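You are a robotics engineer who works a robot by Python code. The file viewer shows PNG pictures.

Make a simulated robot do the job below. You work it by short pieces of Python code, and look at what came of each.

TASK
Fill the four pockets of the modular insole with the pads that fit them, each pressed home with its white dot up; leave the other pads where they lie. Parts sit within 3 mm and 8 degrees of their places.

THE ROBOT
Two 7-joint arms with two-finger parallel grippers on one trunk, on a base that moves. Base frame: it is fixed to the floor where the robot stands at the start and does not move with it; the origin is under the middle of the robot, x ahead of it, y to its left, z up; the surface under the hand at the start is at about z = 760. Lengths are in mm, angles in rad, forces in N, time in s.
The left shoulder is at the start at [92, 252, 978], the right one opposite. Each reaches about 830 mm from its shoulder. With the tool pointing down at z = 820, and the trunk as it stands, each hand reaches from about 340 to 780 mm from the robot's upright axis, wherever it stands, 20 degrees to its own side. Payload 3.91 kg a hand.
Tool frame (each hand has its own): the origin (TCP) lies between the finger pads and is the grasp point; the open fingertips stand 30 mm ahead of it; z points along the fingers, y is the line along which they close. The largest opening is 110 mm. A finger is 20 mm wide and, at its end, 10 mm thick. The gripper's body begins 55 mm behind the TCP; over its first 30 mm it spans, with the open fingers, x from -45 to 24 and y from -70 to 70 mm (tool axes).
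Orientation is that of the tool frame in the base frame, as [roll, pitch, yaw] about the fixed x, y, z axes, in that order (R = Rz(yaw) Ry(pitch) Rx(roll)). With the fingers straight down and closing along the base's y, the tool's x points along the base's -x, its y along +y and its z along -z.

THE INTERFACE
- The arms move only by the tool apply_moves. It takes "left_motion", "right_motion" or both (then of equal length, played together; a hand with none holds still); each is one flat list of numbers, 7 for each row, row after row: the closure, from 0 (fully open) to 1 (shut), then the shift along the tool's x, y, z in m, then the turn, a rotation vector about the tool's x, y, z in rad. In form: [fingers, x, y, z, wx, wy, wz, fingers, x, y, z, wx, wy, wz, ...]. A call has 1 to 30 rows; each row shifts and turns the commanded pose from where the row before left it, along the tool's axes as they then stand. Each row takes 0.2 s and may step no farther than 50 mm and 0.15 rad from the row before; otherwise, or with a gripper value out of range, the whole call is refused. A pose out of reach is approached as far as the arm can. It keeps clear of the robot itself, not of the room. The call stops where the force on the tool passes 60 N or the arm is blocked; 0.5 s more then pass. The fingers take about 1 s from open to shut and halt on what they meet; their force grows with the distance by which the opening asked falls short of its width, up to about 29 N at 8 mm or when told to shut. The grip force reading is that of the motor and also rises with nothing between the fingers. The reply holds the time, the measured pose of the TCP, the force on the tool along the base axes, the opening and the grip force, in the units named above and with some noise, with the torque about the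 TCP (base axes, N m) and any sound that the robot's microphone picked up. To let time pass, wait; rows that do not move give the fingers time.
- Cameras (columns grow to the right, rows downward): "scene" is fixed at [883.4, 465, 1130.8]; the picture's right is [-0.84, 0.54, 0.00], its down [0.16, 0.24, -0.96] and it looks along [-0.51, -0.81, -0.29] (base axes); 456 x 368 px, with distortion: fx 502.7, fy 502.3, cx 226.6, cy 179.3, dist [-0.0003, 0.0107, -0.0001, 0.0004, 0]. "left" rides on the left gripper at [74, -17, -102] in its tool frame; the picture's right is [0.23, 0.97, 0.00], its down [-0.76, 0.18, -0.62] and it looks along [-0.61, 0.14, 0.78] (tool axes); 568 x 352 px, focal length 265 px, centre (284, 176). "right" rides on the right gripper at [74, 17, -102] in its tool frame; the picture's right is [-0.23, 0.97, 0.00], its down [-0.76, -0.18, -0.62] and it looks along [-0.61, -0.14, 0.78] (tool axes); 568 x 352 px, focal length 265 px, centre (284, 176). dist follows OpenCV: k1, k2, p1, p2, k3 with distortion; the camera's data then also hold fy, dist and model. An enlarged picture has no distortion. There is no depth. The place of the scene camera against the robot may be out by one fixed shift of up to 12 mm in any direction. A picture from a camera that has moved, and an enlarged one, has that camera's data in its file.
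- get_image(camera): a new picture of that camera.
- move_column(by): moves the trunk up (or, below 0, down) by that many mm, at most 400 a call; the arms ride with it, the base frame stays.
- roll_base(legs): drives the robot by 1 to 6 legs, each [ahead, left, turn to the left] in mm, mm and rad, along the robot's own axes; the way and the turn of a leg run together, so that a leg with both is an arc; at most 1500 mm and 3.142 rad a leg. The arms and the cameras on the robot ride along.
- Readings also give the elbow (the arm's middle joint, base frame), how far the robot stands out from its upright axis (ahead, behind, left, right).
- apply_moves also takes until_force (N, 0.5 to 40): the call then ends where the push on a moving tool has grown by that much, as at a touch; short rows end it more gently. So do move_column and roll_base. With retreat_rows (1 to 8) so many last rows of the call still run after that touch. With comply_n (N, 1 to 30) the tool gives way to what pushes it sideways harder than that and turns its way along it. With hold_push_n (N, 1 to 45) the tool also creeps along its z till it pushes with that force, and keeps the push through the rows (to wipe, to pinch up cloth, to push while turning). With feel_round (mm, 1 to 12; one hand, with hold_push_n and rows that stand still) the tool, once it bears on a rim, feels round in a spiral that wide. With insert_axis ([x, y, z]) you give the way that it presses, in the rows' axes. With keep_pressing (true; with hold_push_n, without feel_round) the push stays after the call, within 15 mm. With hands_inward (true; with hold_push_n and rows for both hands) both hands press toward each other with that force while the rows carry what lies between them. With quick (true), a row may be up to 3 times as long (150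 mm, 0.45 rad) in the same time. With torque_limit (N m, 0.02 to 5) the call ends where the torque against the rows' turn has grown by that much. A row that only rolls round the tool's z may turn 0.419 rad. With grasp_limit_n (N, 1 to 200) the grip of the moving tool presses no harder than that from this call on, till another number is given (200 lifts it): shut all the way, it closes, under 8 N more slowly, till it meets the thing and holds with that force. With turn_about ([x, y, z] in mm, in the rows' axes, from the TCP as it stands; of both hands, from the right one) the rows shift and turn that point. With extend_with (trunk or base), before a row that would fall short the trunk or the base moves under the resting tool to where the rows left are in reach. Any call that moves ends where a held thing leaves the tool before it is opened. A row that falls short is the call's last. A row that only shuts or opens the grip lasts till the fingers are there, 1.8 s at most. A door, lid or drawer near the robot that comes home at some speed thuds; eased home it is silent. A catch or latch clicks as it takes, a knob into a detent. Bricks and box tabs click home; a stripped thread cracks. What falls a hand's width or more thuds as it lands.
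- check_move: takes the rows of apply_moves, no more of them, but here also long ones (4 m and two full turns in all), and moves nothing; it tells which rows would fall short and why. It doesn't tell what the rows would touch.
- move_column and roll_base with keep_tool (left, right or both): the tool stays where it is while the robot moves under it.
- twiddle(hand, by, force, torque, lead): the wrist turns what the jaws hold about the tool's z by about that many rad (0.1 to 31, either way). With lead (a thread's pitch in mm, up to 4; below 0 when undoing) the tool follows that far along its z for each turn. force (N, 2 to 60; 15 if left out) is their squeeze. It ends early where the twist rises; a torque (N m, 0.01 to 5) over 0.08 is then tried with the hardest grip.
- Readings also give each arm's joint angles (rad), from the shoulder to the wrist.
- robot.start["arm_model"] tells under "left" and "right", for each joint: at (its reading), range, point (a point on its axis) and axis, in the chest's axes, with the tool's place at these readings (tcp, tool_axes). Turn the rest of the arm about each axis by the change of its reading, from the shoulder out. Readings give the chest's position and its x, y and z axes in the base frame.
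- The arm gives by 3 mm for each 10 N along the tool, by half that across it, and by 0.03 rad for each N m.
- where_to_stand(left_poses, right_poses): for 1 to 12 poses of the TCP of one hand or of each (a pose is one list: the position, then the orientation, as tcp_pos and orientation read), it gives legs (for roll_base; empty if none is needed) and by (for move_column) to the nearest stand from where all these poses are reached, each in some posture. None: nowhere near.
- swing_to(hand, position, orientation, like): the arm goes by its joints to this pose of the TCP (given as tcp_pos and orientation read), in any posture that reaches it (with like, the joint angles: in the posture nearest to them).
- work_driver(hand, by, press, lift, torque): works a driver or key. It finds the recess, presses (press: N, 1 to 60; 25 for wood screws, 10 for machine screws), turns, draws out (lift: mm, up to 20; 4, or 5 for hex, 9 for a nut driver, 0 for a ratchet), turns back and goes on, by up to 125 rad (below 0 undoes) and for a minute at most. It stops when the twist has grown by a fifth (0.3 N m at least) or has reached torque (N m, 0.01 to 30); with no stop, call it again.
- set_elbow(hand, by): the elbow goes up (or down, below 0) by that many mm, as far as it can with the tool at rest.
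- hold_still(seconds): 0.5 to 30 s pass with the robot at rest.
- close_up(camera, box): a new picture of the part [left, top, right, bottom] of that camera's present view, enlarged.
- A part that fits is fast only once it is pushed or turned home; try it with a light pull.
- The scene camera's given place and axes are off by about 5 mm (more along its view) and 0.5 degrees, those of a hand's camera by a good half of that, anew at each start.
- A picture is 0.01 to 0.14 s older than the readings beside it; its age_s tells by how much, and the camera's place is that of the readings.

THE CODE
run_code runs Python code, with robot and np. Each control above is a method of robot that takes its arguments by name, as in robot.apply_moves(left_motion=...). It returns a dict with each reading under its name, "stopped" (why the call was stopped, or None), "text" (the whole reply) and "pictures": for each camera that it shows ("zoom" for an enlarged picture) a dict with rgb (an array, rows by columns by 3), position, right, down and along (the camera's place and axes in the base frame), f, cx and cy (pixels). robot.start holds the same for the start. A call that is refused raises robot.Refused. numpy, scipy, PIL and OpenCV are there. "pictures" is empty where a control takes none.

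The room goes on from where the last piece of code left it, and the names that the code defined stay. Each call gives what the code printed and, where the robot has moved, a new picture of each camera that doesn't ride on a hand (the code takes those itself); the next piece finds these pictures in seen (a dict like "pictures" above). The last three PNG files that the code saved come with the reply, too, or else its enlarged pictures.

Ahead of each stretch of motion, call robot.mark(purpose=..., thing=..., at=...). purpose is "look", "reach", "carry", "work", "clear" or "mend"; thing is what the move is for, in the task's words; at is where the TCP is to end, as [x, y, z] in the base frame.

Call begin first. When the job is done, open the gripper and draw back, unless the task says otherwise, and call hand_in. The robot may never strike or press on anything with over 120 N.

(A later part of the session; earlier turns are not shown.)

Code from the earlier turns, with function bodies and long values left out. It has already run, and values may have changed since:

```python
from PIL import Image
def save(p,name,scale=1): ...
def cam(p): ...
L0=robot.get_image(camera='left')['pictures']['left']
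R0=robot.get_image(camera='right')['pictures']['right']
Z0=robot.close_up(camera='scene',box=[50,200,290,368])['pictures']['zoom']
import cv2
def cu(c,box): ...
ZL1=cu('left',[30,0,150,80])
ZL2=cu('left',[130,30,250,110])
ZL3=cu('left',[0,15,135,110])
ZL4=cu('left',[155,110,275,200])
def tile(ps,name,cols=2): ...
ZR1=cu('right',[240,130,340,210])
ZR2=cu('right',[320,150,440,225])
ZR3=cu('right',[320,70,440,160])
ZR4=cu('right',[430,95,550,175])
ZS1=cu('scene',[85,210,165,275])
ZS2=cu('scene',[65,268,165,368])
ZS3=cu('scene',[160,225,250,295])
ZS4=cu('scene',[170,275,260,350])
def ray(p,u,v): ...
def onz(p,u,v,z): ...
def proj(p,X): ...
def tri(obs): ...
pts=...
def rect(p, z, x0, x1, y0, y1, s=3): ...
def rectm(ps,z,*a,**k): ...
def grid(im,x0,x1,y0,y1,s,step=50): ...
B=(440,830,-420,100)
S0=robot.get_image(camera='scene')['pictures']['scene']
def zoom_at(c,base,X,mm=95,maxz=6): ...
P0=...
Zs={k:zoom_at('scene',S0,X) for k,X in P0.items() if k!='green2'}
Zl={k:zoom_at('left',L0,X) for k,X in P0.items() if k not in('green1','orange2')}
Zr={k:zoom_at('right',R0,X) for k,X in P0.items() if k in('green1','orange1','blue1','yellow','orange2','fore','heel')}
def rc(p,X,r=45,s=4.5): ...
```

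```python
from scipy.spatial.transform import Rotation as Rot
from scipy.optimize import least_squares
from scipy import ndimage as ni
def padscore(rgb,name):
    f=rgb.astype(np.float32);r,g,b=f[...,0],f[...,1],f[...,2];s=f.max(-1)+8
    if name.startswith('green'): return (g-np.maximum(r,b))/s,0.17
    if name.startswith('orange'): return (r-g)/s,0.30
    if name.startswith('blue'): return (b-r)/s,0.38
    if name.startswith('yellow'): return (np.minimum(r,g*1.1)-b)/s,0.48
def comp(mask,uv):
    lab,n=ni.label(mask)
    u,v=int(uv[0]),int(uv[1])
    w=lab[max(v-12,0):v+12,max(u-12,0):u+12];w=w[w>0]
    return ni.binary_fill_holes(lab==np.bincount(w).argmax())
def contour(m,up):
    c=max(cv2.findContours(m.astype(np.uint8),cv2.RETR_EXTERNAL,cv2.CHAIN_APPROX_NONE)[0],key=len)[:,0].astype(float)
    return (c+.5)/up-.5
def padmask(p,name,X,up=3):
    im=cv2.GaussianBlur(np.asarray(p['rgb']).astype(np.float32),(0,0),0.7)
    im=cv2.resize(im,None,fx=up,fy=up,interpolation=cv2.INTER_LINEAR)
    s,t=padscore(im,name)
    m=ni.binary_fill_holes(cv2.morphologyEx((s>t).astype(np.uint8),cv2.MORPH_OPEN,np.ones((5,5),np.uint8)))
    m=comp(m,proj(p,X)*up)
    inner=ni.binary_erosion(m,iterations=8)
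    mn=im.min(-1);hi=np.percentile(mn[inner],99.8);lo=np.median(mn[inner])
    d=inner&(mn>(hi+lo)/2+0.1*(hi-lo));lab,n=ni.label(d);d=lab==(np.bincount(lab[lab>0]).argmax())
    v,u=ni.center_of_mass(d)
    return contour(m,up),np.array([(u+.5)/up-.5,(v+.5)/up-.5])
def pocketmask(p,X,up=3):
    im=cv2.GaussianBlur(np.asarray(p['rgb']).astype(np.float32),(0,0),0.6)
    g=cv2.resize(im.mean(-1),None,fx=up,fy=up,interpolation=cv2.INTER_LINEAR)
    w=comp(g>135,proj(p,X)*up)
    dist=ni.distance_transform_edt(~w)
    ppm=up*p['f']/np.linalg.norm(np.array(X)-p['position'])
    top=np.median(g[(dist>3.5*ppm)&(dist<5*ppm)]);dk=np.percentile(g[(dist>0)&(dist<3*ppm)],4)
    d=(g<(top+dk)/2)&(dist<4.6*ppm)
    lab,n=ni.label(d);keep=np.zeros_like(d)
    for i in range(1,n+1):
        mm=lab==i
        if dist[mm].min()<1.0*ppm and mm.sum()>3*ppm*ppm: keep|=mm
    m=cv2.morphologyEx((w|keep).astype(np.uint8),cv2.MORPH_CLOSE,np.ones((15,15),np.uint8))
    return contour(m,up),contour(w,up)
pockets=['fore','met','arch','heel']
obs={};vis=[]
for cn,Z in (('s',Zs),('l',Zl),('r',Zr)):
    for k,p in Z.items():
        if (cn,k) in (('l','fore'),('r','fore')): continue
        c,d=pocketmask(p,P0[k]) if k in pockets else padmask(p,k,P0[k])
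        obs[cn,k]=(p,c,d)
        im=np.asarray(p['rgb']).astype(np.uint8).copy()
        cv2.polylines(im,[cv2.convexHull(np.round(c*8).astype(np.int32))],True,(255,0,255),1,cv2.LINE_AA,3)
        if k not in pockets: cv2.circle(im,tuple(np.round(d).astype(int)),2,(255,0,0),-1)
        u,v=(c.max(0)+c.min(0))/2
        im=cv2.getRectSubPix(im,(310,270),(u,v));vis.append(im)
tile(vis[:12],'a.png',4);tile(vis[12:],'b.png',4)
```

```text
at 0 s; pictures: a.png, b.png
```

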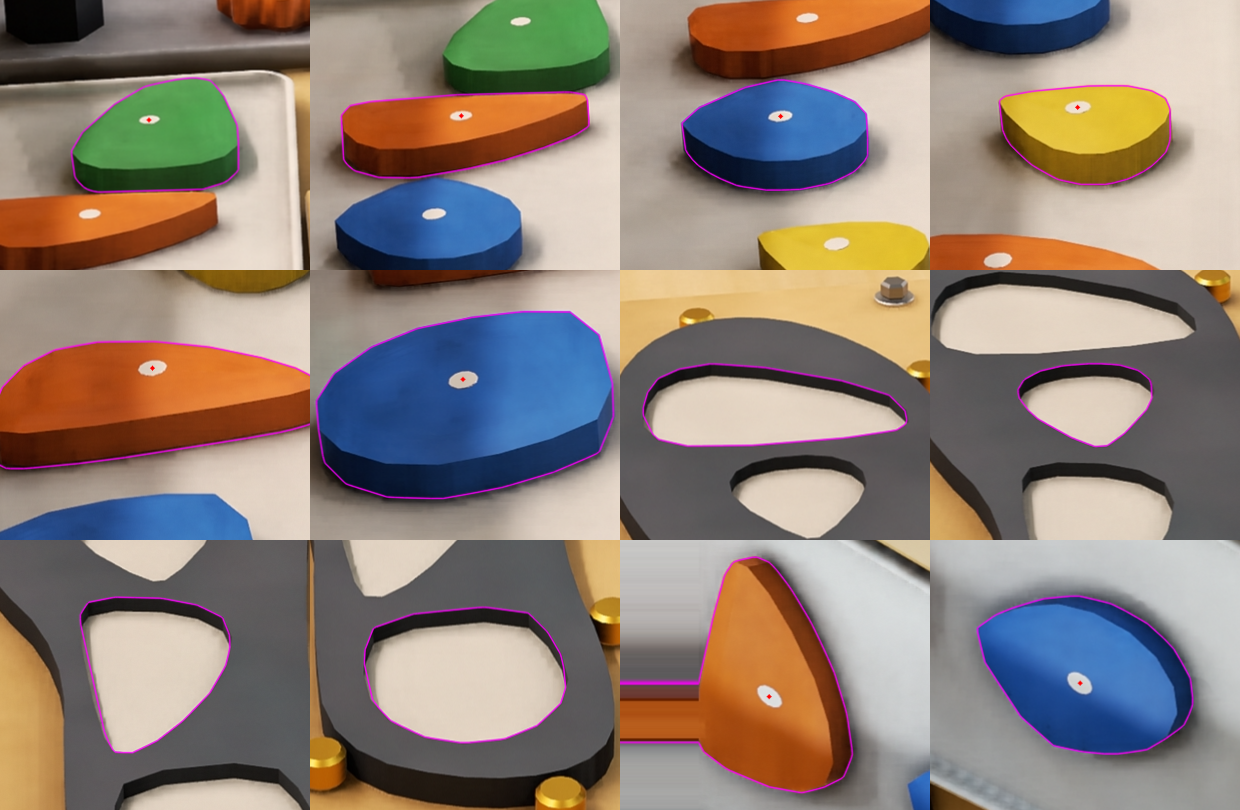

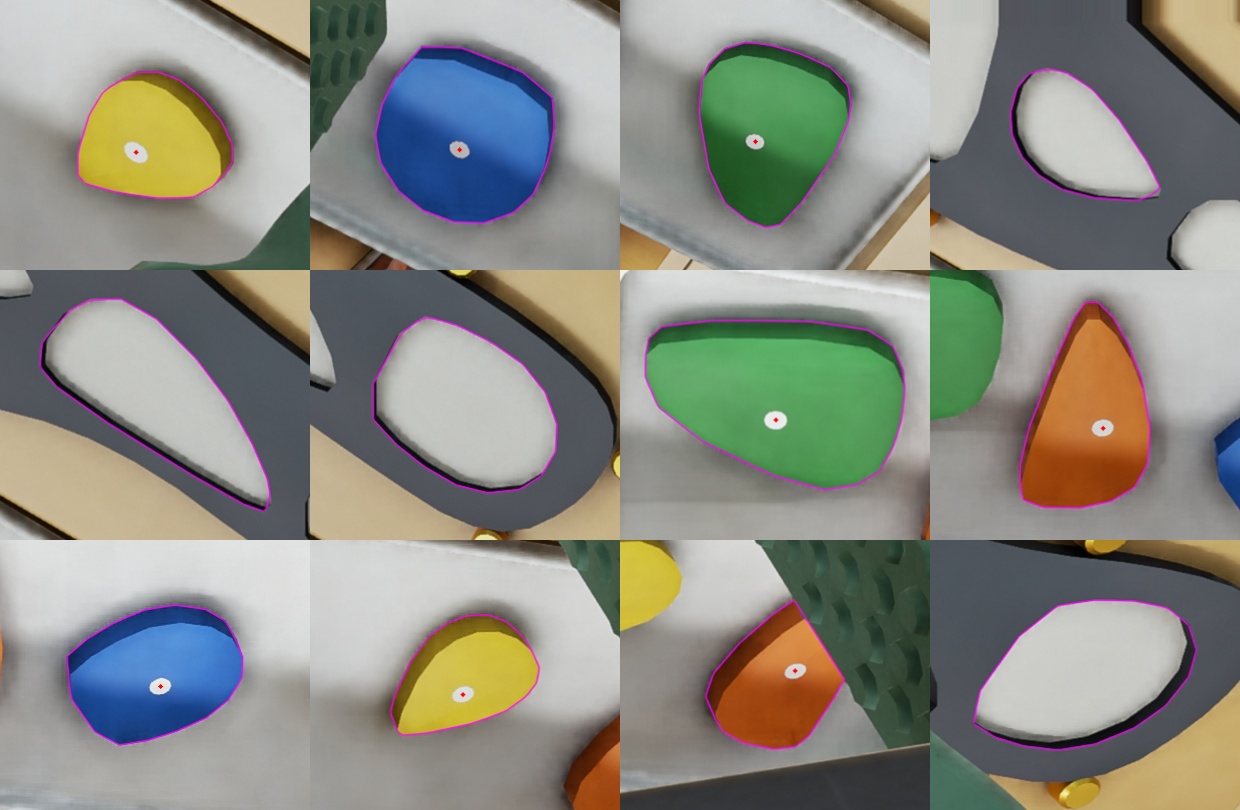

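```python
TH=np.arange(0,360,5)*np.pi/180;NN=np.stack([np.cos(TH),np.sin(TH)],-1)
def adj(p,d):
    q=dict(p);R=Rot.from_rotvec(d[3:6]).as_matrix()
    M=np.array([p['right'],p['down'],p['along']]).T;U,_,Vt=np.linalg.svd(M);M=R@U@Vt
    q['position']=np.array(p['position'])+d[:3];q['right'],q['down'],q['along']=M.T
    return q
def back(p,c,z):
    c=np.atleast_2d(c)
    d=np.outer((c[:,0]-p['cx'])/p['f'],p['right'])+np.outer((c[:,1]-p['cy'])/p['f'],p['down'])+np.array(p['along'])
    o=np.array(p['position']);return (o+d*((z-o[2])/d[:,2])[:,None])[:,:2]
def hull(c): return cv2.convexHull(c.astype(np.float32))[:,0].astype(float)
def sup_pad(p,c,zt,t,N=NN): return np.minimum((back(p,c,zt)@N.T).max(0),(back(p,c,zt-t)@N.T).max(0))
def sup_poc(p,c,z,N=NN): return (back(p,c,z)@N.T).max(0)
H={k:hull(v[1]) for k,v in obs.items()}
pads=[k for k in P0 if k not in pockets]
ci={'s':0,'l':1,'r':2}
def model(x):
    out={};dots={}
    for (cn,k),(p,c,d) in obs.items():
        q=adj(p,x[6*ci[cn]:6*ci[cn]+6])
        if k in pockets: out.setdefault(k,[]).append(sup_poc(q,H[cn,k],x[19]))
        else:
            t=x[20+pads.index(k)]
            dots.setdefault(k,[]).append(back(q,d,x[18]+t+0.3)[0])
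            if (cn,k) not in (('l','orange1'),('r','orange2')): out.setdefault(k,[]).append(sup_pad(q,H[cn,k],x[18]+t,t))
    return out,dots
def res(x):
    out,dots=model(x);r=[]
    for k,v in out.items(): v=np.array(v);r.append(((v-v.mean(0))/1.0).ravel())
    for k,v in dots.items(): v=np.array(v);r.append(((v-v.mean(0))/0.15).ravel())
    r+= [x[0:3]/6,x[3:6]/0.007,x[6:9]/2,x[9:12]/0.004,x[12:15]/2,x[15:18]/0.004,(x[20:]-x[20:].mean())/1.0]
    return np.concatenate(r)
x0=np.r_[np.zeros(18),777,783,np.full(7,8.)]
sol=least_squares(res,x0,x_scale=np.r_[np.tile([1,1,1,.002,.002,.002],3),np.ones(9)],loss='soft_l1',f_scale=2)
x=sol.x;np.set_printoptions(suppress=True,precision=3,linewidth=160)
print(x[:18].reshape(3,6),x[18:20],dict(zip(pads,x[20:].round(2))),sol.cost)
print('sd',np.sqrt(np.diag(np.linalg.inv(sol.jac.T@sol.jac))))
out,dots=model(x);XB=x.copy()
for k,v in out.items(): v=np.array(v);print(k,len(v),(v-v.mean(0)).std().round(2))
HS={k:np.mean(v,0) for k,v in out.items()}
from scipy.spatial import HalfspaceIntersection,ConvexHull
def poly(h,N=NN):
    c=2*(h@N)/len(h)
    P=HalfspaceIntersection(np.c_[N,-h],c).intersections
    return P[ConvexHull(P).vertices]
def cen(P):
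    m=cv2.moments((P-P[0]).astype(np.float32));return np.array([m['m10'],m['m01']])/m['m00']+P[0]
def R2(a): return np.array([[np.cos(a),-np.sin(a)],[np.sin(a),np.cos(a)]])
PO={k:poly(h) for k,h in HS.items()};CE={k:cen(P) for k,P in PO.items()}
def match(P,h,angs=np.arange(-180,180,.25)):
    best=None;A=np.c_[NN,np.ones(len(NN))];Ai=np.linalg.pinv(A)
    for a in angs:
        e=h-((P@R2(np.radians(a)).T)@NN.T).max(0);s=Ai@e;r=(e-A@s).std()
        if best is None or r<best[0]:best=(r,a,s)
    return best
for po,cands in (('fore',['green1','green2']),('met',['yellow']),('arch',['orange1','orange2']),('heel',['blue1','blue2'])):
    for k in cands: print(po,CE[po],k,CE[k],match(PO[k]-CE[k],HS[po]))
# pocket depth
for (cn,k),(p,c,w) in obs.items():
    if k in pockets:
        q=adj(p,x[6*ci[cn]:6*ci[cn]+6]);n=CE[k]-q['position'][:2];D=np.linalg.norm(n);n/=D
        print(cn,k,((back(q,c,x[19])@n).max()-(back(q,w,x[19])@n).max())*(q['position'][2]-x[19])/(D+20))
```

```text
[[-12.497 -18.328   1.841   0.006  -0.013  -0.003]
 [  1.219   0.28    0.192   0.003  -0.001  -0.   ]
 [ -0.204   0.855  -0.395   0.013  -0.009   0.003]] [782.927 792.535] {'green1': np.float64(9.76), 'orange1': np.float64(9.55), 'blue1': np.float64(9.34), 'yellow': np.float64(9.22), 'orange2': np.float64(9.62), 'blue2': np.float64(9.06), 'green2': np.float64(9.42)} 133.2817636903161
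sd [4.798 4.811 2.165 0.002 0.002 0.003 1.623 1.872 1.639 0.002 0.003 0.003 1.617 1.965 1.645 0.003 0.003 0.003 3.752 3.695 0.193 0.165 0.162 0.174 0.182 0.236
 1.089]
green1 2 0.61
orange1 2 0.48
blue1 3 0.42
yellow 3 0.4
orange2 1 0.0
blue2 2 0.34
fore 1 0.0
met 2 0.22
arch 2 0.19
heel 3 0.15
green2 1 0.0
fore [ 529.603 -171.032] green1 [ 570.923 -328.602] (np.float64(0.396814122939266), np.float64(-98.75), array([ 529.574, -170.944,    1.576]))
fore [ 529.603 -171.032] green2 [751.58   37.719] (np.float64(1.149240509684855), np.float64(137.5), array([ 529.914, -170.767,    0.918]))
met [ 545.067 -125.59 ] yellow [ 651.877 -153.939] (np.float64(0.12567858115691596), np.float64(121.5), array([ 544.968, -125.74 ,    1.082]))
arch [574.876 -72.588] orange1 [ 614.802 -282.742] (np.float64(2.0813436918199173), np.float64(-109.25), array([576.975, -74.318,   1.198]))
arch [574.876 -72.588] orange2 [ 697.543 -100.658] (np.float64(0.3313874248034202), np.float64(-96.25), array([574.722, -72.831,   1.132]))
heel [597.262  -8.403] blue1 [ 640.589 -227.081] (np.float64(0.12934992405902143), np.float64(-41.75), array([597.277,  -8.379,   1.233]))
heel [597.262  -8.403] blue2 [725.364 -40.508] (np.float64(0.30574168009511005), np.float64(81.0), array([597.292,  -8.394,  -4.753]))
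s fore 3.763661491801524
s met 3.683264559927828
s arch 3.9062654849848544
s heel 3.8053088943734346
l met 6.211087815533217
l arch 6.682617093022317
l heel 7.231195397311992
r heel 3.620882817222687
at 0 s; pictures: none, as the robot has not moved
```

```python
def model(x):
    out={};dots={}
    for (cn,k),(p,c,d) in obs.items():
        q=adj(p,x[6*ci[cn]:6*ci[cn]+6])
        if k in pockets: out.setdefault(k,[]).append(sup_poc(q,H[cn,k],x[19]))
        else:
            t=x[20+pads.index(k)]
            dots.setdefault(k,[]).append(back(q,d,x[18]+t+x[27+pads.index(k)])[0])
            if (cn,k) not in (('l','orange1'),('r','orange2')): out.setdefault(k,[]).append(sup_pad(q,H[cn,k],x[18]+t,t))
    return out,dots
def res(x):
    out,dots=model(x);r=[];sc=360/(1145-x[19])
    for k,v in out.items(): v=np.array(v);r.append((sc*(v-v.mean(0))/1.0).ravel())
    for k,v in dots.items(): v=np.array(v);r.append((sc*(v-v.mean(0))/0.15).ravel())
    r+= [x[0:3]/4,x[3:6]/0.006,x[6:9]/2,x[9:12]/0.004,x[12:15]/2,x[15:18]/0.004,(x[20:27]-x[20:27].mean())/1.0,(x[27:]-x[27:].mean())/2.0]
    return np.concatenate(r)
x0=np.r_[np.zeros(18),777,783,np.full(7,8.),np.full(7,.3)]
sol=least_squares(res,x0,x_scale=np.r_[np.tile([1,1,1,.002,.002,.002],3),np.ones(16)],loss='soft_l1',f_scale=2)
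x=sol.x
print(x[:18].reshape(3,6),x[18:20],pads,x[20:27],x[27:],sol.cost)
print('sd',np.sqrt(np.diag(np.linalg.inv(sol.jac.T@sol.jac))))
out,dots=model(x);XB=x.copy()
for k,v in out.items(): v=np.array(v);print(k,len(v),(v-v.mean(0)).std().round(2))
print((out['blue1'][0]-out['blue1'][2])[::3]);print((out['blue1'][1]-out['blue1'][2])[::3]);print((out['green1'][0]-out['green1'][1])[::3])
tile([cv2.resize(np.asarray(Zs[k]['rgb']),None,fx=1.4,fy=1.4,interpolation=cv2.INTER_CUBIC) for k in ('green1','yellow','orange2','blue1')],'a.png')
```

```text
[[-0.917 -3.361 -0.583  0.007 -0.014  0.002]
 [ 1.713  2.021 -1.121  0.003 -0.001  0.005]
 [-1.43  -1.065  0.757  0.001 -0.002 -0.003]] [769.106 778.925] ['green1', 'orange1', 'blue1', 'yellow', 'orange2', 'blue2', 'green2'] [8.347 8.348 8.304 8.267 8.28  8.276 8.304] [1.584 1.637 1.657 1.626 1.508 1.614 1.604] 28.353264085102253
sd [3.022 3.247 1.983 0.002 0.002 0.003 1.622 1.802 1.638 0.002 0.003 0.003 1.726 1.913 1.592 0.003 0.003 0.003 2.679 2.634 0.249 0.209 0.188 0.211 0.99  0.301
 1.101 0.178 0.177 0.168 0.173 0.991 0.263 2.168]
green1 2 0.3
orange1 2 0.29
blue1 3 0.1
yellow 3 0.1
orange2 1 0.0
blue2 2 0.07
fore 1 0.0
met 2 0.23
arch 2 0.18
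heel 3 0.13
green2 1 0.0
[-0.289 -0.153  0.032 -0.108 -0.011 -0.106 -0.028  0.197 -0.022 -0.069 -0.182 -0.014 -0.056 -0.073 -0.01   0.263  0.074  0.149 -0.168 -0.239 -0.173 -0.074
 -0.016 -0.165]
[ 0.118  0.339  0.297 -0.051 -0.043 -0.355 -0.202 -0.029  0.055  0.062  0.027  0.061  0.096  0.16   0.217  0.237  0.179  0.071  0.01  -0.099 -0.052 -0.034
  0.057  0.139]
[-0.556 -0.523 -0.637 -1.315 -2.781 -0.098  0.381  0.132 -0.017 -0.226 -0.274 -0.132  0.057 -0.105 -0.119 -0.235 -0.263 -0.181 -0.154  0.024  0.047 -0.337
 -0.128 -0.579]
at 0 s; pictures: a.png
```

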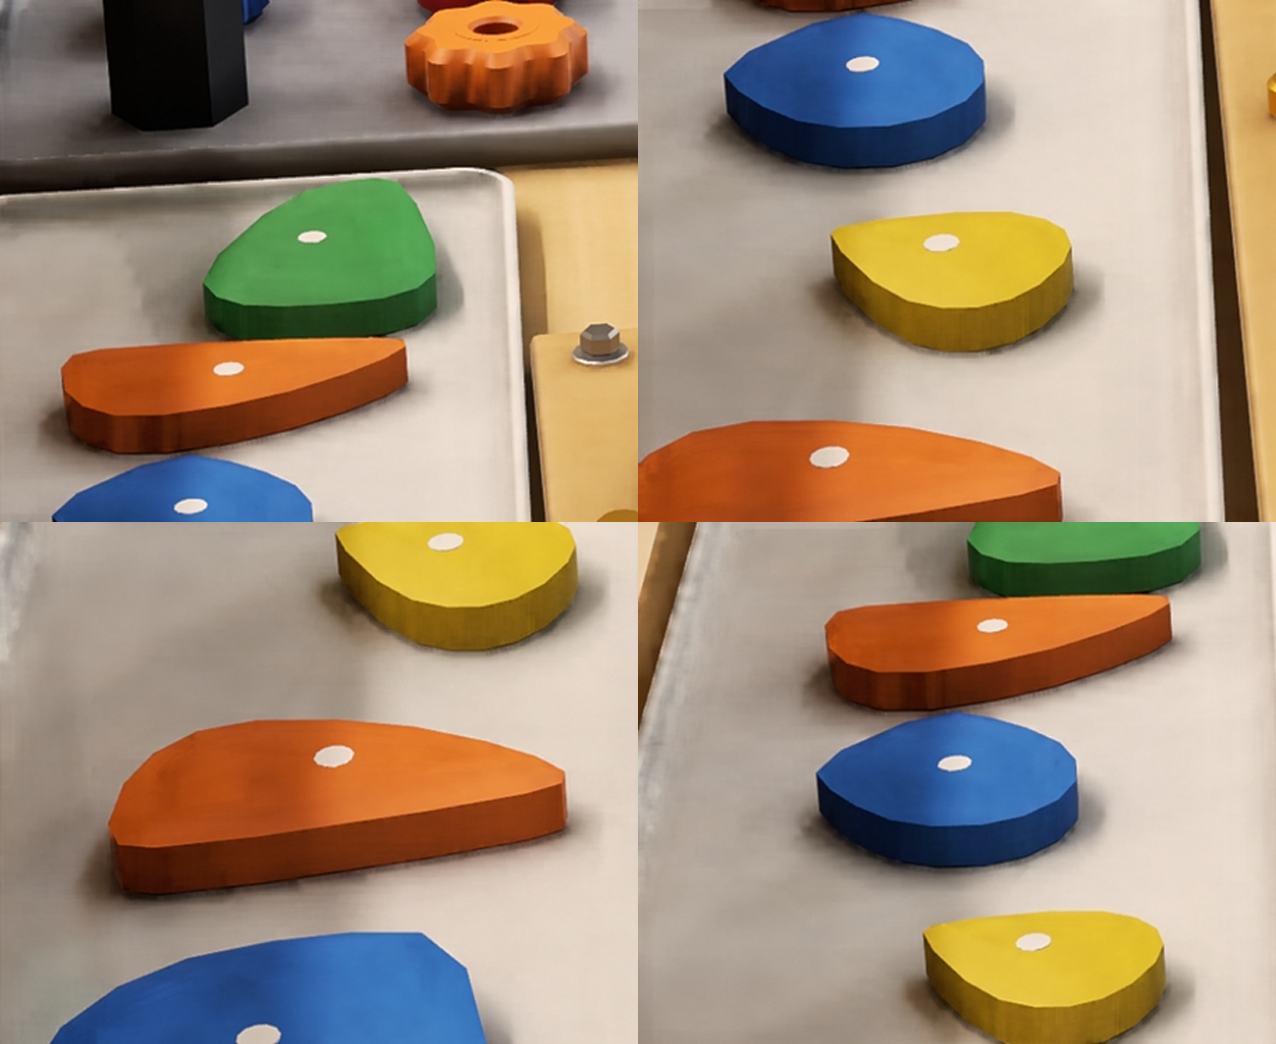

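```python
HS={k:np.mean(v,0) for k,v in out.items()};HS['green1']=out['green1'][1]
PO={k:poly(h) for k,h in HS.items()};CE={k:cen(P) for k,P in PO.items()}
for po,cands in (('fore',['green1','green2']),('met',['yellow']),('arch',['orange1','orange2']),('heel',['blue1','blue2'])):
    for k in cands: print(po,CE[po],k,CE[k],match(PO[k]-CE[k],HS[po]))
pair={'green1':'fore','blue1':'heel','yellow':'met','orange2':'arch'}
import matplotlib;matplotlib.use('Agg')
import matplotlib.pyplot as plt
fig,ax=plt.subplots(2,4,figsize=(16,8))
for i,(k,po) in enumerate(pair.items()):
    P=PO[k]-CE[k];r,a,s=match(P,HS[po]);Q=(PO[po]-s[:2])@R2(np.radians(a))
    ax[0,i].fill(*P.T,alpha=.4);ax[0,i].fill(*Q.T,fill=False);ax[0,i].axis('equal');ax[0,i].grid();ax[0,i].set_title(k)
    an=np.arange(0,180,1);N=np.c_[np.cos(np.radians(an)),np.sin(np.radians(an))]
    ax[1,i].plot(an,np.ptp(P@N.T,axis=0));ax[1,i].plot(an,np.ptp(Q@N.T,axis=0));ax[1,i].grid()
plt.tight_layout();plt.savefig('a.png',dpi=80);plt.close()
```

```text
fore [ 534.499 -176.012] green1 [ 577.856 -339.112] (np.float64(0.21558080543278688), np.float64(-99.0), array([ 534.564, -176.076,    0.356]))
fore [ 534.499 -176.012] green2 [762.396  39.726] (np.float64(1.1593108483497685), np.float64(137.75), array([ 534.874, -175.737,    0.522]))
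met [ 550.06  -129.286] yellow [ 660.328 -158.452] (np.float64(0.12921847311448972), np.float64(121.75), array([ 549.99 , -129.403,    0.575]))
arch [580.459 -74.609] orange1 [ 622.474 -291.58 ] (np.float64(2.136754902634862), np.float64(-109.25), array([582.737, -76.159,   0.31 ]))
arch [580.459 -74.609] orange2 [ 706.3   -103.839] (np.float64(0.21002741050680693), np.float64(-95.75), array([580.597, -74.601,   0.209]))
heel [603.145  -8.416] blue1 [ 649.104 -233.918] (np.float64(0.08581564885124268), np.float64(-41.25), array([603.165,  -8.402,   0.58 ]))
heel [603.145  -8.416] blue2 [735.382 -41.279] (np.float64(0.32035401479227105), np.float64(81.25), array([603.181,  -8.401,  -5.38 ]))
Traceback (most recent call last):
  File "code9", line 7, in <module>
    import matplotlib;matplotlib.use('Agg')
    ^^^^^^^^^^^^^^^^^
ModuleNotFoundError: No module named 'matplotlib'
at 0 s; pictures: none, as the robot has not moved
```

```python
ims=[];MT={}
for k,po in pair.items():
    P=PO[k]-CE[k];r,a,s=match(P,HS[po]);Q=(PO[po]-s[:2])@R2(np.radians(a));MT[k]=(a,s)
    im=np.full((500,500,3),255,np.uint8)
    f=lambda P:np.round(np.c_[250-P[:,1]*6,250-P[:,0]*6]*8).astype(np.int32)
    cv2.polylines(im,[f(P)],True,(255,0,0),1,cv2.LINE_AA,3);cv2.polylines(im,[f(Q)],True,(0,0,0),1,cv2.LINE_AA,3);cv2.circle(im,(250,250),3,0,-1)
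    ims.append(im);print(k)
    for an in range(-90,90,6):
        n=np.array([np.cos(np.radians(an)),np.sin(np.radians(an))]);t=np.array([-n[1],n[0]]);d=P@n
        A=(P@t)[d>d.max()-.25];Bq=(P@t)[d<d.min()+.25]
        if max(A.min(),Bq.min())-min(A.max(),Bq.max())<4: print('  ',an,round(np.ptp(d),1),np.round([A.min(),A.max(),Bq.min(),Bq.max()],1),round((d.max()+d.min())/2,1))
tile(ims,'a.png')
```

```text
green1
   -42 49.3 [ 7.4  8.3 10.  11.4] -2.3
   -36 48.8 [ 5.  14.6 11.3 14.2] -1.3
   -30 48.6 [12.1 18.4 13.9 15.7] 0.0
   -24 48.8 [14.9 16.2  8.  16.4] 1.6
   -18 49.5 [12.1 13.4  4.4 10.3] 2.7
   42 71.8 [-4.1 -3.2 -7.6 -4.5] -2.8
   48 71.7 [-7.5 -3.8 -3.5 -2.5] -3.3
   54 71.2 [-10.   -1.9   0.6   1.6] -3.7
   72 68.5 [-2.1  6.5  6.6 12.9] -3.0
blue1
   -90 48.7 [-1.8  0.5 -3.8 -3.3] -0.3
   -84 48.9 [-4.3 -2.  -1.2 -0.7] -0.5
   -78 48.5 [-4.7 -2.  -1.7  1.9] -0.6
   -72 47.9 [-7.1 -4.5 -3.9  4. ] -0.8
   -60 48.7 [2.5 3.4 0.1 1.9] -0.5
   -54 48.7 [0.  0.9 0.6 4.5] -0.3
   -48 48.4 [-2.1  2.1 -0.4  5.9] -0.1
   -42 48.5 [ 4.6  5.  -0.1  5.6] 0.2
   -36 48.6 [2.  2.5 2.4 4.6] 0.5
   -24 47.5 [-3.2 -2.7  0.2  8.4] 1.0
   0 42.6 [-12.8  -2.9  -0.2   8.1] 0.3
   12 41.0 [-7.2  1.   4.1  4.9] -0.0
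   18 40.5 [-4.4  5.3 -3.1  1.2] 0.0
   60 47.3 [ 0.1  8.7 -4.7 -3. ] -1.1
   72 48.7 [1.9 4.5 0.5 1.9] -0.6
   78 48.8 [1.2 4.2 3.1 4.5] -0.3
   84 48.5 [-1.1  6.3 -0.7  6.7] 0.0
yellow
   -72 42.0 [ 5.9  7.1 -0.3  4. ] 2.1
   -66 42.4 [ 3.6  5.5 -1.2  3.3] 2.4
   -60 42.6 [1.5 3.5 0.7 3.6] 2.7
   -54 42.6 [-1.   1.4 -3.7  3.8] 2.8
   -48 42.6 [-3.4 -1.1 -3.6  1. ] 2.7
   -42 42.5 [-5.4 -3.6 -1.7  0.2] 2.5
   -36 41.9 [-7.  -6.1 -4.4  2.1] 2.2
   6 33.6 [-9.6  0.4  2.7  4.7] -1.7
   12 33.0 [-3.3 -1.2  0.9  6. ] -1.6
   18 32.7 [3.8 6.5 1.6 6.4] -1.3
   24 32.8 [2.2 4.9 3.5 4.6] -0.9
   30 32.7 [2.4 6.1 5.2 6.4] -0.4
   36 32.5 [0.7 7.4 0.4 7.7] -0.0
   42 32.7 [2.8 5.7 2.1 3.9] 0.4
   48 32.8 [3.8 3.9 3.8 5.6] 0.8
   54 32.6 [2.  4.9 1.5 5.9] 1.2
   60 32.7 [ 0.3  6.7 -2.   3. ] 1.5
orange2
   -36 67.6 [ 2.5  3.2 -2.9 -0.7] -5.0
   -30 67.7 [-0.5 10.6  0.   3. ] -4.9
   -24 68.3 [6.7 7.5 3.8 6.6] -4.3
   -18 68.4 [3.6 8.4 7.5 9.2] -3.6
at 0 s; pictures: a.png
```

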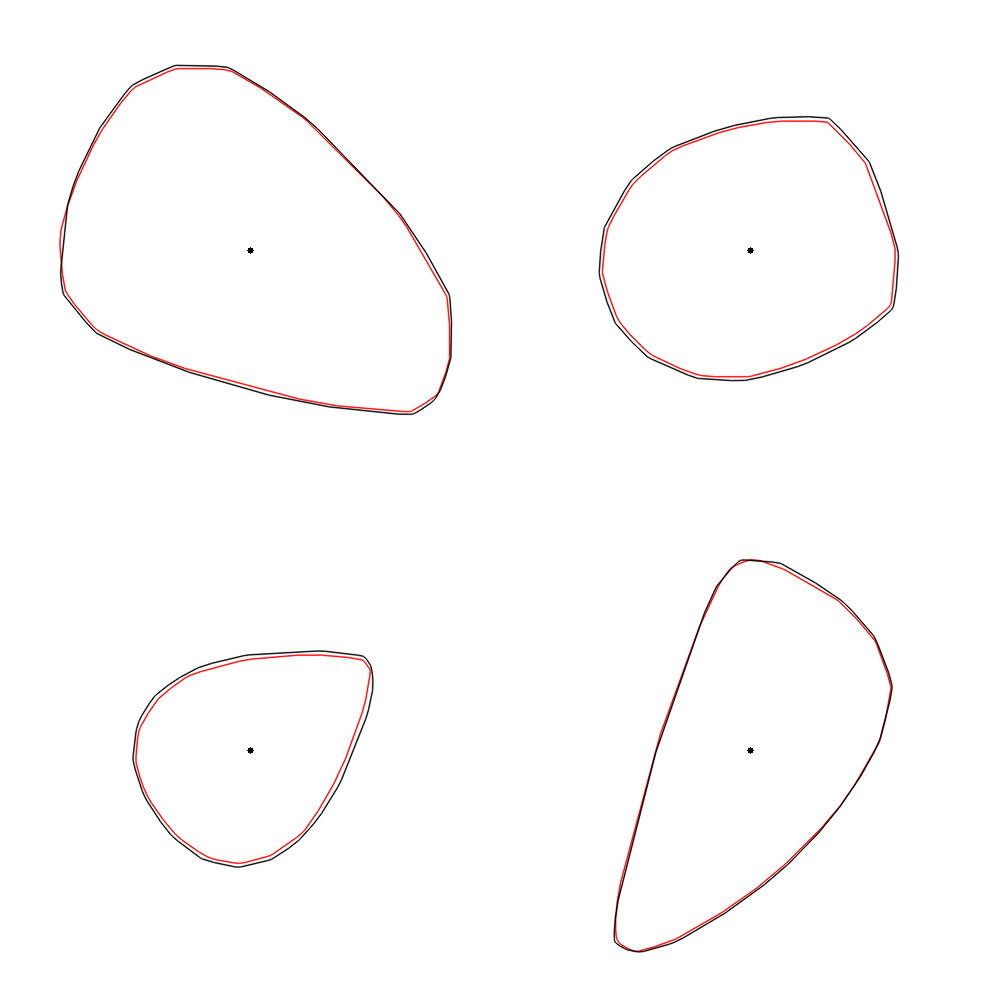

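```python
Sa=adj(S0,XB[:6])
b=onz(Sa,115,207,770);print('post base',b)
for z in (820,840,860): print(z,proj(Sa,[b[0],b[1],z]))
for z in (800,850,900,950): print('shelf',z,onz(Sa,88,122,z),onz(Sa,5,290,z),onz(R0,0,240,z),onz(R0,105,247,z))
ST=robot.start
def pose(s=None):
    s=s or ST
    return np.array(s['right_tcp_pos'],float),Rot.from_euler('xyz',s['right_orientation'])
RD=Rot.from_matrix(np.diag([-1.,1,-1]))
def Rpsi(a): return Rot.from_euler('z',a,degrees=True)*RD
def psi(R):
    y=R.as_matrix()[:,1];return np.degrees(np.arctan2(-y[0],y[1]))
def mkrows(p,R,way):
    rows=[]
    for q,Q,g in way:
        rows+=[float(g)]+(R.inv().apply(np.array(q)-p)/1000).tolist()+(R.inv()*Q).as_rotvec().tolist();p,R=np.array(q,float),Q
    return rows
p,R=pose()
seq=[((585,-327),60),((545,-185),-39),((658,-155),-54),((548,-133),68),((649,-234),18),((603,-8),-23),((712,-108),-19),((577,-80),-115)]
way=[]
for xy,a in seq:
    way+=[([*xy,850],Rpsi(a),.4),([*xy,803],Rpsi(a),.4),([*xy,850],Rpsi(a),.4)]
print(robot.check_move(right_motion=mkrows(p,R,way))['text'])
F1=cu('right',[135,135,230,194]);F2=cu('right',[370,90,465,149])
tile([F1,F2],'a.png')
for i in range(4):
    r=robot.get_image(camera='right');print(r.get('right_tcp_pos'),r.get('right_orientation'),cam(r['pictures']['right']))
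print(r.keys())
```

```text
post base [ 567.343 -466.727  770.   ]
820 [113.125 183.556]
840 [112.359 173.979]
860 [111.584 164.285]
shelf 800 [  379.767 -1228.269   800.   ] [ 819.801 -177.821  800.   ] [ 610.815 -883.975  800.   ] [ 675.422 -703.528  800.   ]
shelf 850 [ 455.886 -972.39   850.   ] [829.292 -80.997 850.   ] [ 567.714 -786.912  850.   ] [ 622.188 -634.766  850.   ]
shelf 900 [ 532.005 -716.512  900.   ] [838.783  15.828 900.   ] [ 524.612 -689.849  900.   ] [ 568.954 -566.004  900.   ]
shelf 950 [ 608.124 -460.633  950.   ] [848.274 112.652 950.   ] [ 481.511 -592.785  950.   ] [ 515.719 -497.241  950.   ]
right hand would fall short: row 7, 8, 9, 10, 11, 12, 13, 14, 15, 16, 17, 18, 19, 20, 21, 22, 23, 24 (row 7: joint 2 at its end (1 is at the shoulder); short by 77.0 mm and 0.175 rad; another posture of the arm reaches the last pose; with extend_with the robot looks for a place from which the rows are in reach)
None None {'position': [336.0, -265.1, 1118.8], 'right': [0.2284, 0.9735, 0.0003], 'down': [0.7619, -0.179, 0.6225], 'along': [0.6061, -0.142, -0.7826], 'f': 265.1, 'cx': 284.0, 'cy': 176.0, 'age_s': 0.048}
None None {'position': [336.0, -265.1, 1118.8], 'right': [0.2284, 0.9735, 0.0003], 'down': [0.7619, -0.179, 0.6225], 'along': [0.6061, -0.142, -0.7826], 'f': 265.1, 'cx': 284.0, 'cy': 176.0, 'age_s': 0.048}
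None None {'position': [336.0, -265.1, 1118.8], 'right': [0.2284, 0.9735, 0.0003], 'down': [0.7619, -0.179, 0.6225], 'along': [0.6061, -0.142, -0.7826], 'f': 265.1, 'cx': 284.0, 'cy': 176.0, 'age_s': 0.048}
None None {'position': [336.0, -265.1, 1118.8], 'right': [0.2284, 0.9735, 0.0003], 'down': [0.7619, -0.179, 0.6225], 'along': [0.6061, -0.142, -0.7826], 'f': 265.1, 'cx': 284.0, 'cy': 176.0, 'age_s': 0.048}
dict_keys(['stopped', 'text', 'taken', 'pictures'])
at 0 s; pictures: scene, a.png
```

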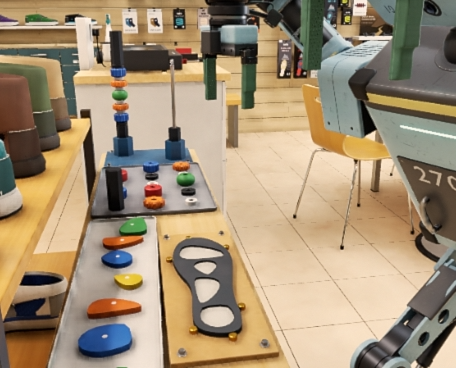

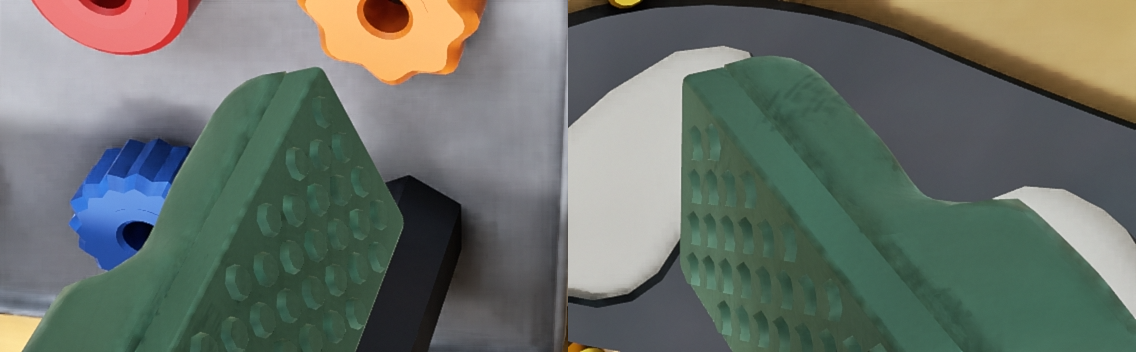

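```python
seq=[((585,-327),60),((545,-185),-39),((658,-155),-54),((548,-133),68),((649,-234),-6),((603,-8),-47),((712,-108),-19),((577,-80),-115)]
poses=[[*xy,803,*Rpsi(a).as_euler('xyz')] for xy,a in seq]
print(robot.where_to_stand(right_poses=poses)['text'])
for xy,a in seq:
    print(xy,a,robot.check_move(right_motion=mkrows(p,R,[([*xy,850],Rpsi(a),.4),([*xy,803],Rpsi(a),.4)]))['text'])
pl,Rl=np.array(ST['left_tcp_pos']),Rot.from_euler('xyz',ST['left_orientation'])
for xy,a in seq[2:]:
    print('L',xy,a,robot.check_move(left_motion=mkrows(pl,Rl,[([*xy,850],Rpsi(a),.4),([*xy,803],Rpsi(a),.4)]))['text'])
G1=cu('scene',[160,0,310,120]);G2=cu('scene',[0,90,250,368]);G3=cu('right',[0,190,200,320]);G4=cu('left',[0,70,250,230])
tile([G1,G2,G3,G4],'a.png')
```

```text
legs: [[150.0, 0.0, 0.0]]
by: 0.0
(585, -327) 60 every row is in reach
(545, -185) -39 every row is in reach
(658, -155) -54 right hand would fall short: row 1, 2 (row 1: joint 2 at its end (1 is at the shoulder); short by 89.0 mm and 0.262 rad; another posture of the arm reaches the last pose; with extend_with the robot looks for a place from which the rows are in reach)
(548, -133) 68 right hand would fall short: row 1, 2 (row 1: joint 2 at its end (1 is at the shoulder); short by 19.0 mm and 0.087 rad; another posture of the arm reaches the last pose; with extend_with the robot looks for a place from which the rows are in reach)
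(649, -234) -6 right hand would fall short: row 1, 2 (row 1: joint 2 at its end (1 is at the shoulder); short by 17.0 mm and 0.0 rad; another posture of the arm reaches the last pose; with extend_with the robot looks for a place from which the rows are in reach)
(603, -8) -47 right hand would fall short: row 1, 2 (row 1: joint 2 at its end (1 is at the shoulder); short by 180.0 mm and 0.401 rad; another posture of the arm reaches the last pose; with extend_with the robot looks for a place from which the rows are in reach)
(712, -108) -19 right hand would fall short: row 1, 2 (row 1: joint 2 at its end (1 is at the shoulder); short by 171.0 mm and 0.14 rad; another posture of the arm reaches the last pose; with extend_with the robot looks for a place from which the rows are in reach)
(577, -80) -115 right hand would fall short: row 1, 2 (row 1: joint 2 at its end (1 is at the shoulder); short by 95.0 mm and 0.611 rad; another posture of the arm reaches the last pose; with extend_with the robot looks for a place from which the rows are in reach)
L (658, -155) -54 left hand would fall short: row 1, 2 (row 1: the arm would meet the robot's body; short by 150.0 mm and 0.367 rad; no clear posture reaches the last pose from here; it does with the base 71.0 mm ahead and -71.0 to the left and the trunk moved by -150.0; with extend_with the robot looks for a place from which the rows are in reach)
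L (548, -133) 68 left hand would fall short: row 1 (row 1: the arm would meet the robot's body; short by 40.0 mm and 0.14 rad; the last pose is in reach with the trunk moved by 50.0 mm; with extend_with the robot looks for a place from which the rows are in reach)
L (649, -234) -6 left hand would fall short: row 1, 2 (row 1: the arm would meet the robot's body; short by 221.0 mm and 0.052 rad; no clear posture reaches the last pose from here; it does with the base 141.0 mm ahead and -141.0 to the left; with extend_with the robot looks for a place from which the rows are in reach)
L (603, -8) -47 every row is in reach
L (712, -108) -19 left hand would fall short: row 1, 2 (row 1: the arm would meet the robot's body; short by 156.0 mm and 0.14 rad; no clear posture reaches the last pose from here; it does with the base 200.0 mm ahead and 0.0 to the left; with extend_with the robot looks for a place from which the rows are in reach)
L (577, -80) -115 left hand would fall short: row 1, 2 (row 1: joint 7 at its end (1 is at the shoulder); short by 142.0 mm and 0.89 rad; another posture of the arm reaches the last pose; with extend_with the robot looks for a place from which the rows are in reach)
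at 0 s; pictures: scene, a.png
```

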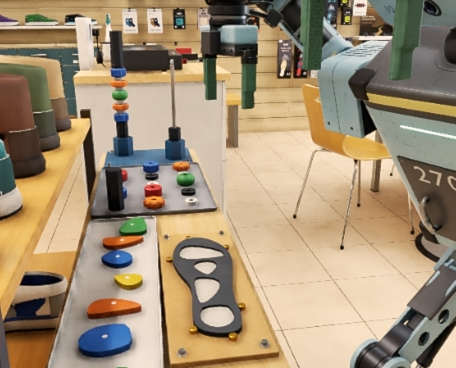

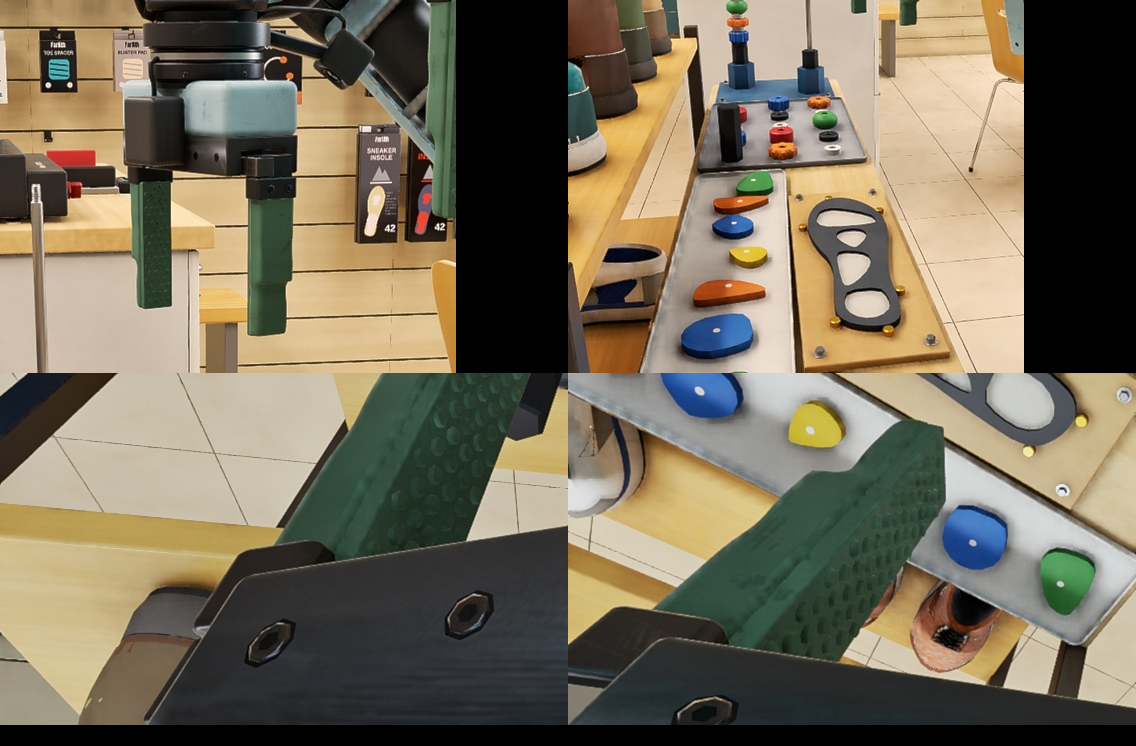

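```python
AM=ST['arm_model']
def fk(q,side='right',s=ST,allp=False):
    m=AM[side];R=np.eye(3);t=np.zeros(3);pts=[]
    for i in range(7):
        pt=np.array(m['point'][i]);ax=np.array(m['axis'][i]);pts.append(R@pt+t)
        Ri=Rot.from_rotvec(ax/np.linalg.norm(ax)*(q[i]-m['at'][i])).as_matrix()
        t=t+R@(pt-Ri@pt);R=R@Ri
    C=np.array(s['chest axes']).T;c=np.array(s['chest position'])
    P=C@(R@np.array(m['tcp'])+t)+c;Rt=C@R@np.array(m['tool_axes']).T
    return (P,Rt,np.array(pts)@C.T+c) if allp else (P,Rt)
q0=np.array(ST['right_joint angles']);print(fk(q0,allp=True))
lo,hi=np.array(AM['right']['range']).T
def ik(P,Rt,qi,side='right',s=ST,w=0.0):
    def f(q):
        a,b=fk(q,side,s);return np.r_[(a-P)/100,Rot.from_matrix(b@Rt.T).as_rotvec()*3,w*((q-(lo+hi)/2)/((hi-lo)/2))**3]
    r=least_squares(f,np.clip(qi,lo+1e-3,hi-1e-3),bounds=(lo,hi),max_nfev=60)
    return r.x,np.linalg.norm(r.fun[:6])
rng=np.random.default_rng(0)
for xy,a in seq:
    sols=[]
    for qi in [q0]+[rng.uniform(lo,hi) for _ in range(10)]:
        q,e=ik(np.array([*xy,803.]),Rpsi(a).as_matrix(),qi,w=.05)
        if e<.02 and all(np.abs(q-u).max()>.3 for u in sols): sols.append(q)
    print(xy,a)
    for q in sols: print('   ',q.round(2),'margin',np.minimum(q-lo,hi-q).min().round(2),'elbow',fk(q,allp=True)[2][3].round())
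```

```text
(array([ 410.415, -282.477, 1016.775]), array([[-1.   ,  0.002, -0.001],
       [ 0.002,  1.   ,  0.   ],
       [ 0.001,  0.   , -1.   ]]), array([[  92.284, -181.2  ,  978.678],
       [  92.284, -251.2  ,  978.678],
       [ 109.882, -325.017, 1043.499],
       [ 177.172, -484.58 , 1202.291],
       [ 262.73 , -429.783, 1217.909],
       [ 410.583, -282.553, 1206.739],
       [ 410.453, -282.531, 1151.738]]))
(585, -327) 60
    [-0.54  2.31  1.03  1.55  1.84 -1.33 -0.42] margin 0.25 elbow [ 324. -479. 1057.]
    [ 2.27  0.89 -1.6   1.55 -1.54  1.58  2.75] margin 0.25 elbow [ 324. -492.  990.]
    [ 2.75 -0.4   2.35  1.55 -2.13 -1.09 -1.86] margin 0.0 elbow [ 374. -141. 1120.]
    [-0.45  2.36  0.88  1.55 -1.22  1.26  2.69] margin 0.21 elbow [ 325. -470. 1077.]
    [ 2.23  0.89 -1.55  1.55  1.58 -1.6  -0.39] margin 0.4 elbow [ 324. -492.  982.]
(545, -185) -39
    [-0.62  2.5   1.2   1.75  1.78 -1.35  1.71] margin 0.07 elbow [ 365. -429. 1053.]
    [ 2.27  0.68 -1.6   1.75  1.61 -1.57  1.74] margin 0.44 elbow [ 369. -438.  992.]
    [ 2.29  0.68 -1.63  1.75 -1.51  1.55 -1.4 ] margin 0.46 elbow [ 368. -438.  998.]
(658, -155) -54
    [ 2.29  0.37 -1.66  1.12 -1.48  1.54 -1.45] margin 0.47 elbow [ 413. -343.  999.]
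(548, -133) 68
    [ 2.28  0.55 -1.61  1.69  1.62 -1.56 -0.05] margin 0.45 elbow [ 391. -399.  995.]
(649, -234) -6
    [ 2.28  0.56 -1.64  1.23 -1.51  1.56 -2.36] margin 0.45 elbow [ 390. -402.  996.]
    [ 2.25  0.56 -1.58  1.23  1.59 -1.59  0.78] margin 0.42 elbow [ 390. -402.  987.]
    [ 2.71 -0.4   2.53  1.23 -2.32 -1.13 -0.32] margin 0.0 elbow [ 379. -137. 1107.]
(603, -8) -47
    [ 2.26  0.12 -1.6   1.18  1.62 -1.57  1.88] margin 0.44 elbow [ 426. -261.  993.]
    [ 2.3   0.12 -1.67  1.18 -1.46  1.52 -1.27] margin 0.48 elbow [ 425. -260. 1004.]
(712, -108) -19
    [ 2.21  0.   -1.46  0.48  1.47 -1.62  0.81] margin 0.39 elbow [ 425. -223.  981.]
(577, -80) -115
    [ 2.31  0.36 -1.66  1.48 -1.48  1.52 -0.03] margin 0.49 elbow [ 413. -341. 1006.]
at 0 s; pictures: none, as the robot has not moved
```

```python
GR={'orange2':(-31,2.0),'yellow':(36,4.0),'green1':(-30,12.0),'blue1':(84,2.0)}
def grasp_pt(P,an,t0):
    n=np.array([np.cos(np.radians(an)),np.sin(np.radians(an))]);t=np.array([-n[1],n[0]]);d=P@n
    return n*(d.max()+d.min())/2+t*t0,np.ptp(d)
seq=[]
for k,(an,t0) in GR.items():
    g,w=grasp_pt(PO[k]-CE[k],an,t0);a,s=MT[k];ps=(an-90+90)%180-90
    seq+=[(CE[k]+g,ps),(s[:2]+R2(np.radians(a))@g,ps+a)];print(k,w,seq[-2:])
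for dx,dy,tn in ((0,0,.4),(0,0,.5),(0,0,.6),(50,50,.4),(50,50,.5),(60,100,.35)):
    qi=q0;o=[]
    for xy,a in seq:
        xy2=R2(-tn)@(xy-[dx,dy])
        q,e=ik(np.array([*xy2,803.]),Rpsi(a-np.degrees(tn)).as_matrix(),qi,w=.05);qi=q
        o.append((round(e,2),np.minimum(q-lo,hi-q).min().round(2),q[6].round(1)))
    print(dx,dy,tn,np.array(o).T)
```

```text
orange2 67.77846935377823 [(array([703.096, -99.581]), 59), (array([585.154, -71.84 ]), np.float64(-36.75))]
yellow 32.456364716324515 [(array([ 657.963, -155.226]), -54), (array([ 548.491, -133.112]), np.float64(67.75))]
green1 48.56913405467425 [(array([ 583.874, -328.73 ]), 60), (array([ 543.876, -183.644]), np.float64(-39.0))]
blue1 48.5012075265212 [(array([ 647.116, -233.705]), -6), (array([601.81,  -6.93]), np.float64(-47.25))]
0 0 0.4 [[ 0.    0.    0.    0.    0.    0.    0.    0.  ]
 [ 0.25  0.34  0.42  0.41  0.35  0.38  0.58  0.17]
 [-0.2   1.9   1.9   0.1  -0.4   1.8   0.9   2.1 ]]
0 0 0.5 [[ 0.    0.    0.    0.    0.    0.    0.    0.  ]
 [ 0.4   0.47  0.56  0.33  0.57  0.31  0.68  0.31]
 [-0.1   1.9   1.9   0.1  -0.4   1.8   0.9   2.2 ]]
0 0 0.6 [[ 0.    0.    0.    0.    0.    0.    0.    0.  ]
 [ 0.55  0.43  0.66  0.27  0.25  0.25  0.32  0.44]
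 [-0.1   1.9   1.9   0.1  -0.5   1.8   0.9   2.2 ]]
50 50 0.4 [[ 0.    0.    0.    0.    0.    0.    0.    0.  ]
 [ 0.42  0.37  0.58  0.21  0.51  0.2   0.62  0.32]
 [-0.1   1.9   1.9   0.   -0.5   1.8   0.9   2.2 ]]
50 50 0.5 [[ 0.    0.    0.    0.    0.    0.    0.    0.  ]
 [ 0.56  0.29  0.56  0.14  0.25  0.15  0.31  0.41]
 [-0.1   1.9   1.9   0.1  -0.5   1.8   0.9   2.2 ]]
60 100 0.35 [[ 0.    0.    0.    0.    0.    0.    0.    0.  ]
 [ 0.46  0.35  0.61  0.21  0.59  0.23  0.37  0.39]
 [-0.2   1.8   1.8  -0.1  -0.6   1.6   0.8   2.2 ]]
at 0 s; pictures: none, as the robot has not moved
```

```python
robot.mark(purpose='reach',thing='orange arch pad',at=[703,-100,803])
ST=robot.roll_base(legs=[[0,0,0.5]]);print(ST['text'])
R1=robot.get_image(camera='right')['pictures']['right'];print(cam(R1));save(R1,'a.png',2)
p,R=pose();way=[]
for xy,a in seq:
    way+=[([*xy,850],Rpsi(a),.4),([*xy,803],Rpsi(a),.4),([*xy,850],Rpsi(a),.4)]
print(robot.check_move(right_motion=mkrows(p,R,way))['text'])
```

```text
t: 1.9
left_tcp_pos: [396.0, 320.6, 1105.0]
left_orientation: [3.142, 0.0, -2.646]
left_wrist_force: [-0.3, -0.4, 0.7]
left_wrist_torque: [-0.01, 0.02, -0.05]
left_finger_gap: 109.9
left_gripper_force: 0.0
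left_joint angles: [2.765, 0.328, -1.393, 1.33, -1.11, 2.009, -1.988]
left_elbow: [163.2, 464.4, 1150.3]
right_tcp_pos: [496.1, -52.4, 1016.0]
right_orientation: [3.14, 0.002, -2.644]
right_wrist_force: [-1.1, -0.3, -0.5]
right_wrist_torque: [0.02, 0.01, -0.02]
right_finger_gap: 109.9
right_gripper_force: 0.1
right_joint angles: [0.379, 2.309, 0.689, 2.016, 2.34, -1.518, 0.785]
right_elbow: [386.8, -343.8, 1201.3]
trunk travel left (down, up): [-236.0, 278.0]
robot x, y, heading: [2.7, 3.1, 0.497]
stands out: [550.0, 322.0, 404.0, 566.0]
chest position: [67.2, 35.4, 989.6]
chest axes: [[0.7024, 0.3814, -0.601], [-0.4771, 0.8789, 0.0002], [0.5283, 0.2866, 0.7992]]
{'position': [421.9, -72.0, 1119.7], 'right': [-0.2666, 0.9638, -0.0006], 'down': [0.754, 0.2089, 0.6228], 'along': [0.6005, 0.1656, -0.7823], 'f': 265.1, 'cx': 284.0, 'cy': 176.0, 'age_s': 0.042}
every row is in reach
at 2 s; pictures: scene, a.png
```

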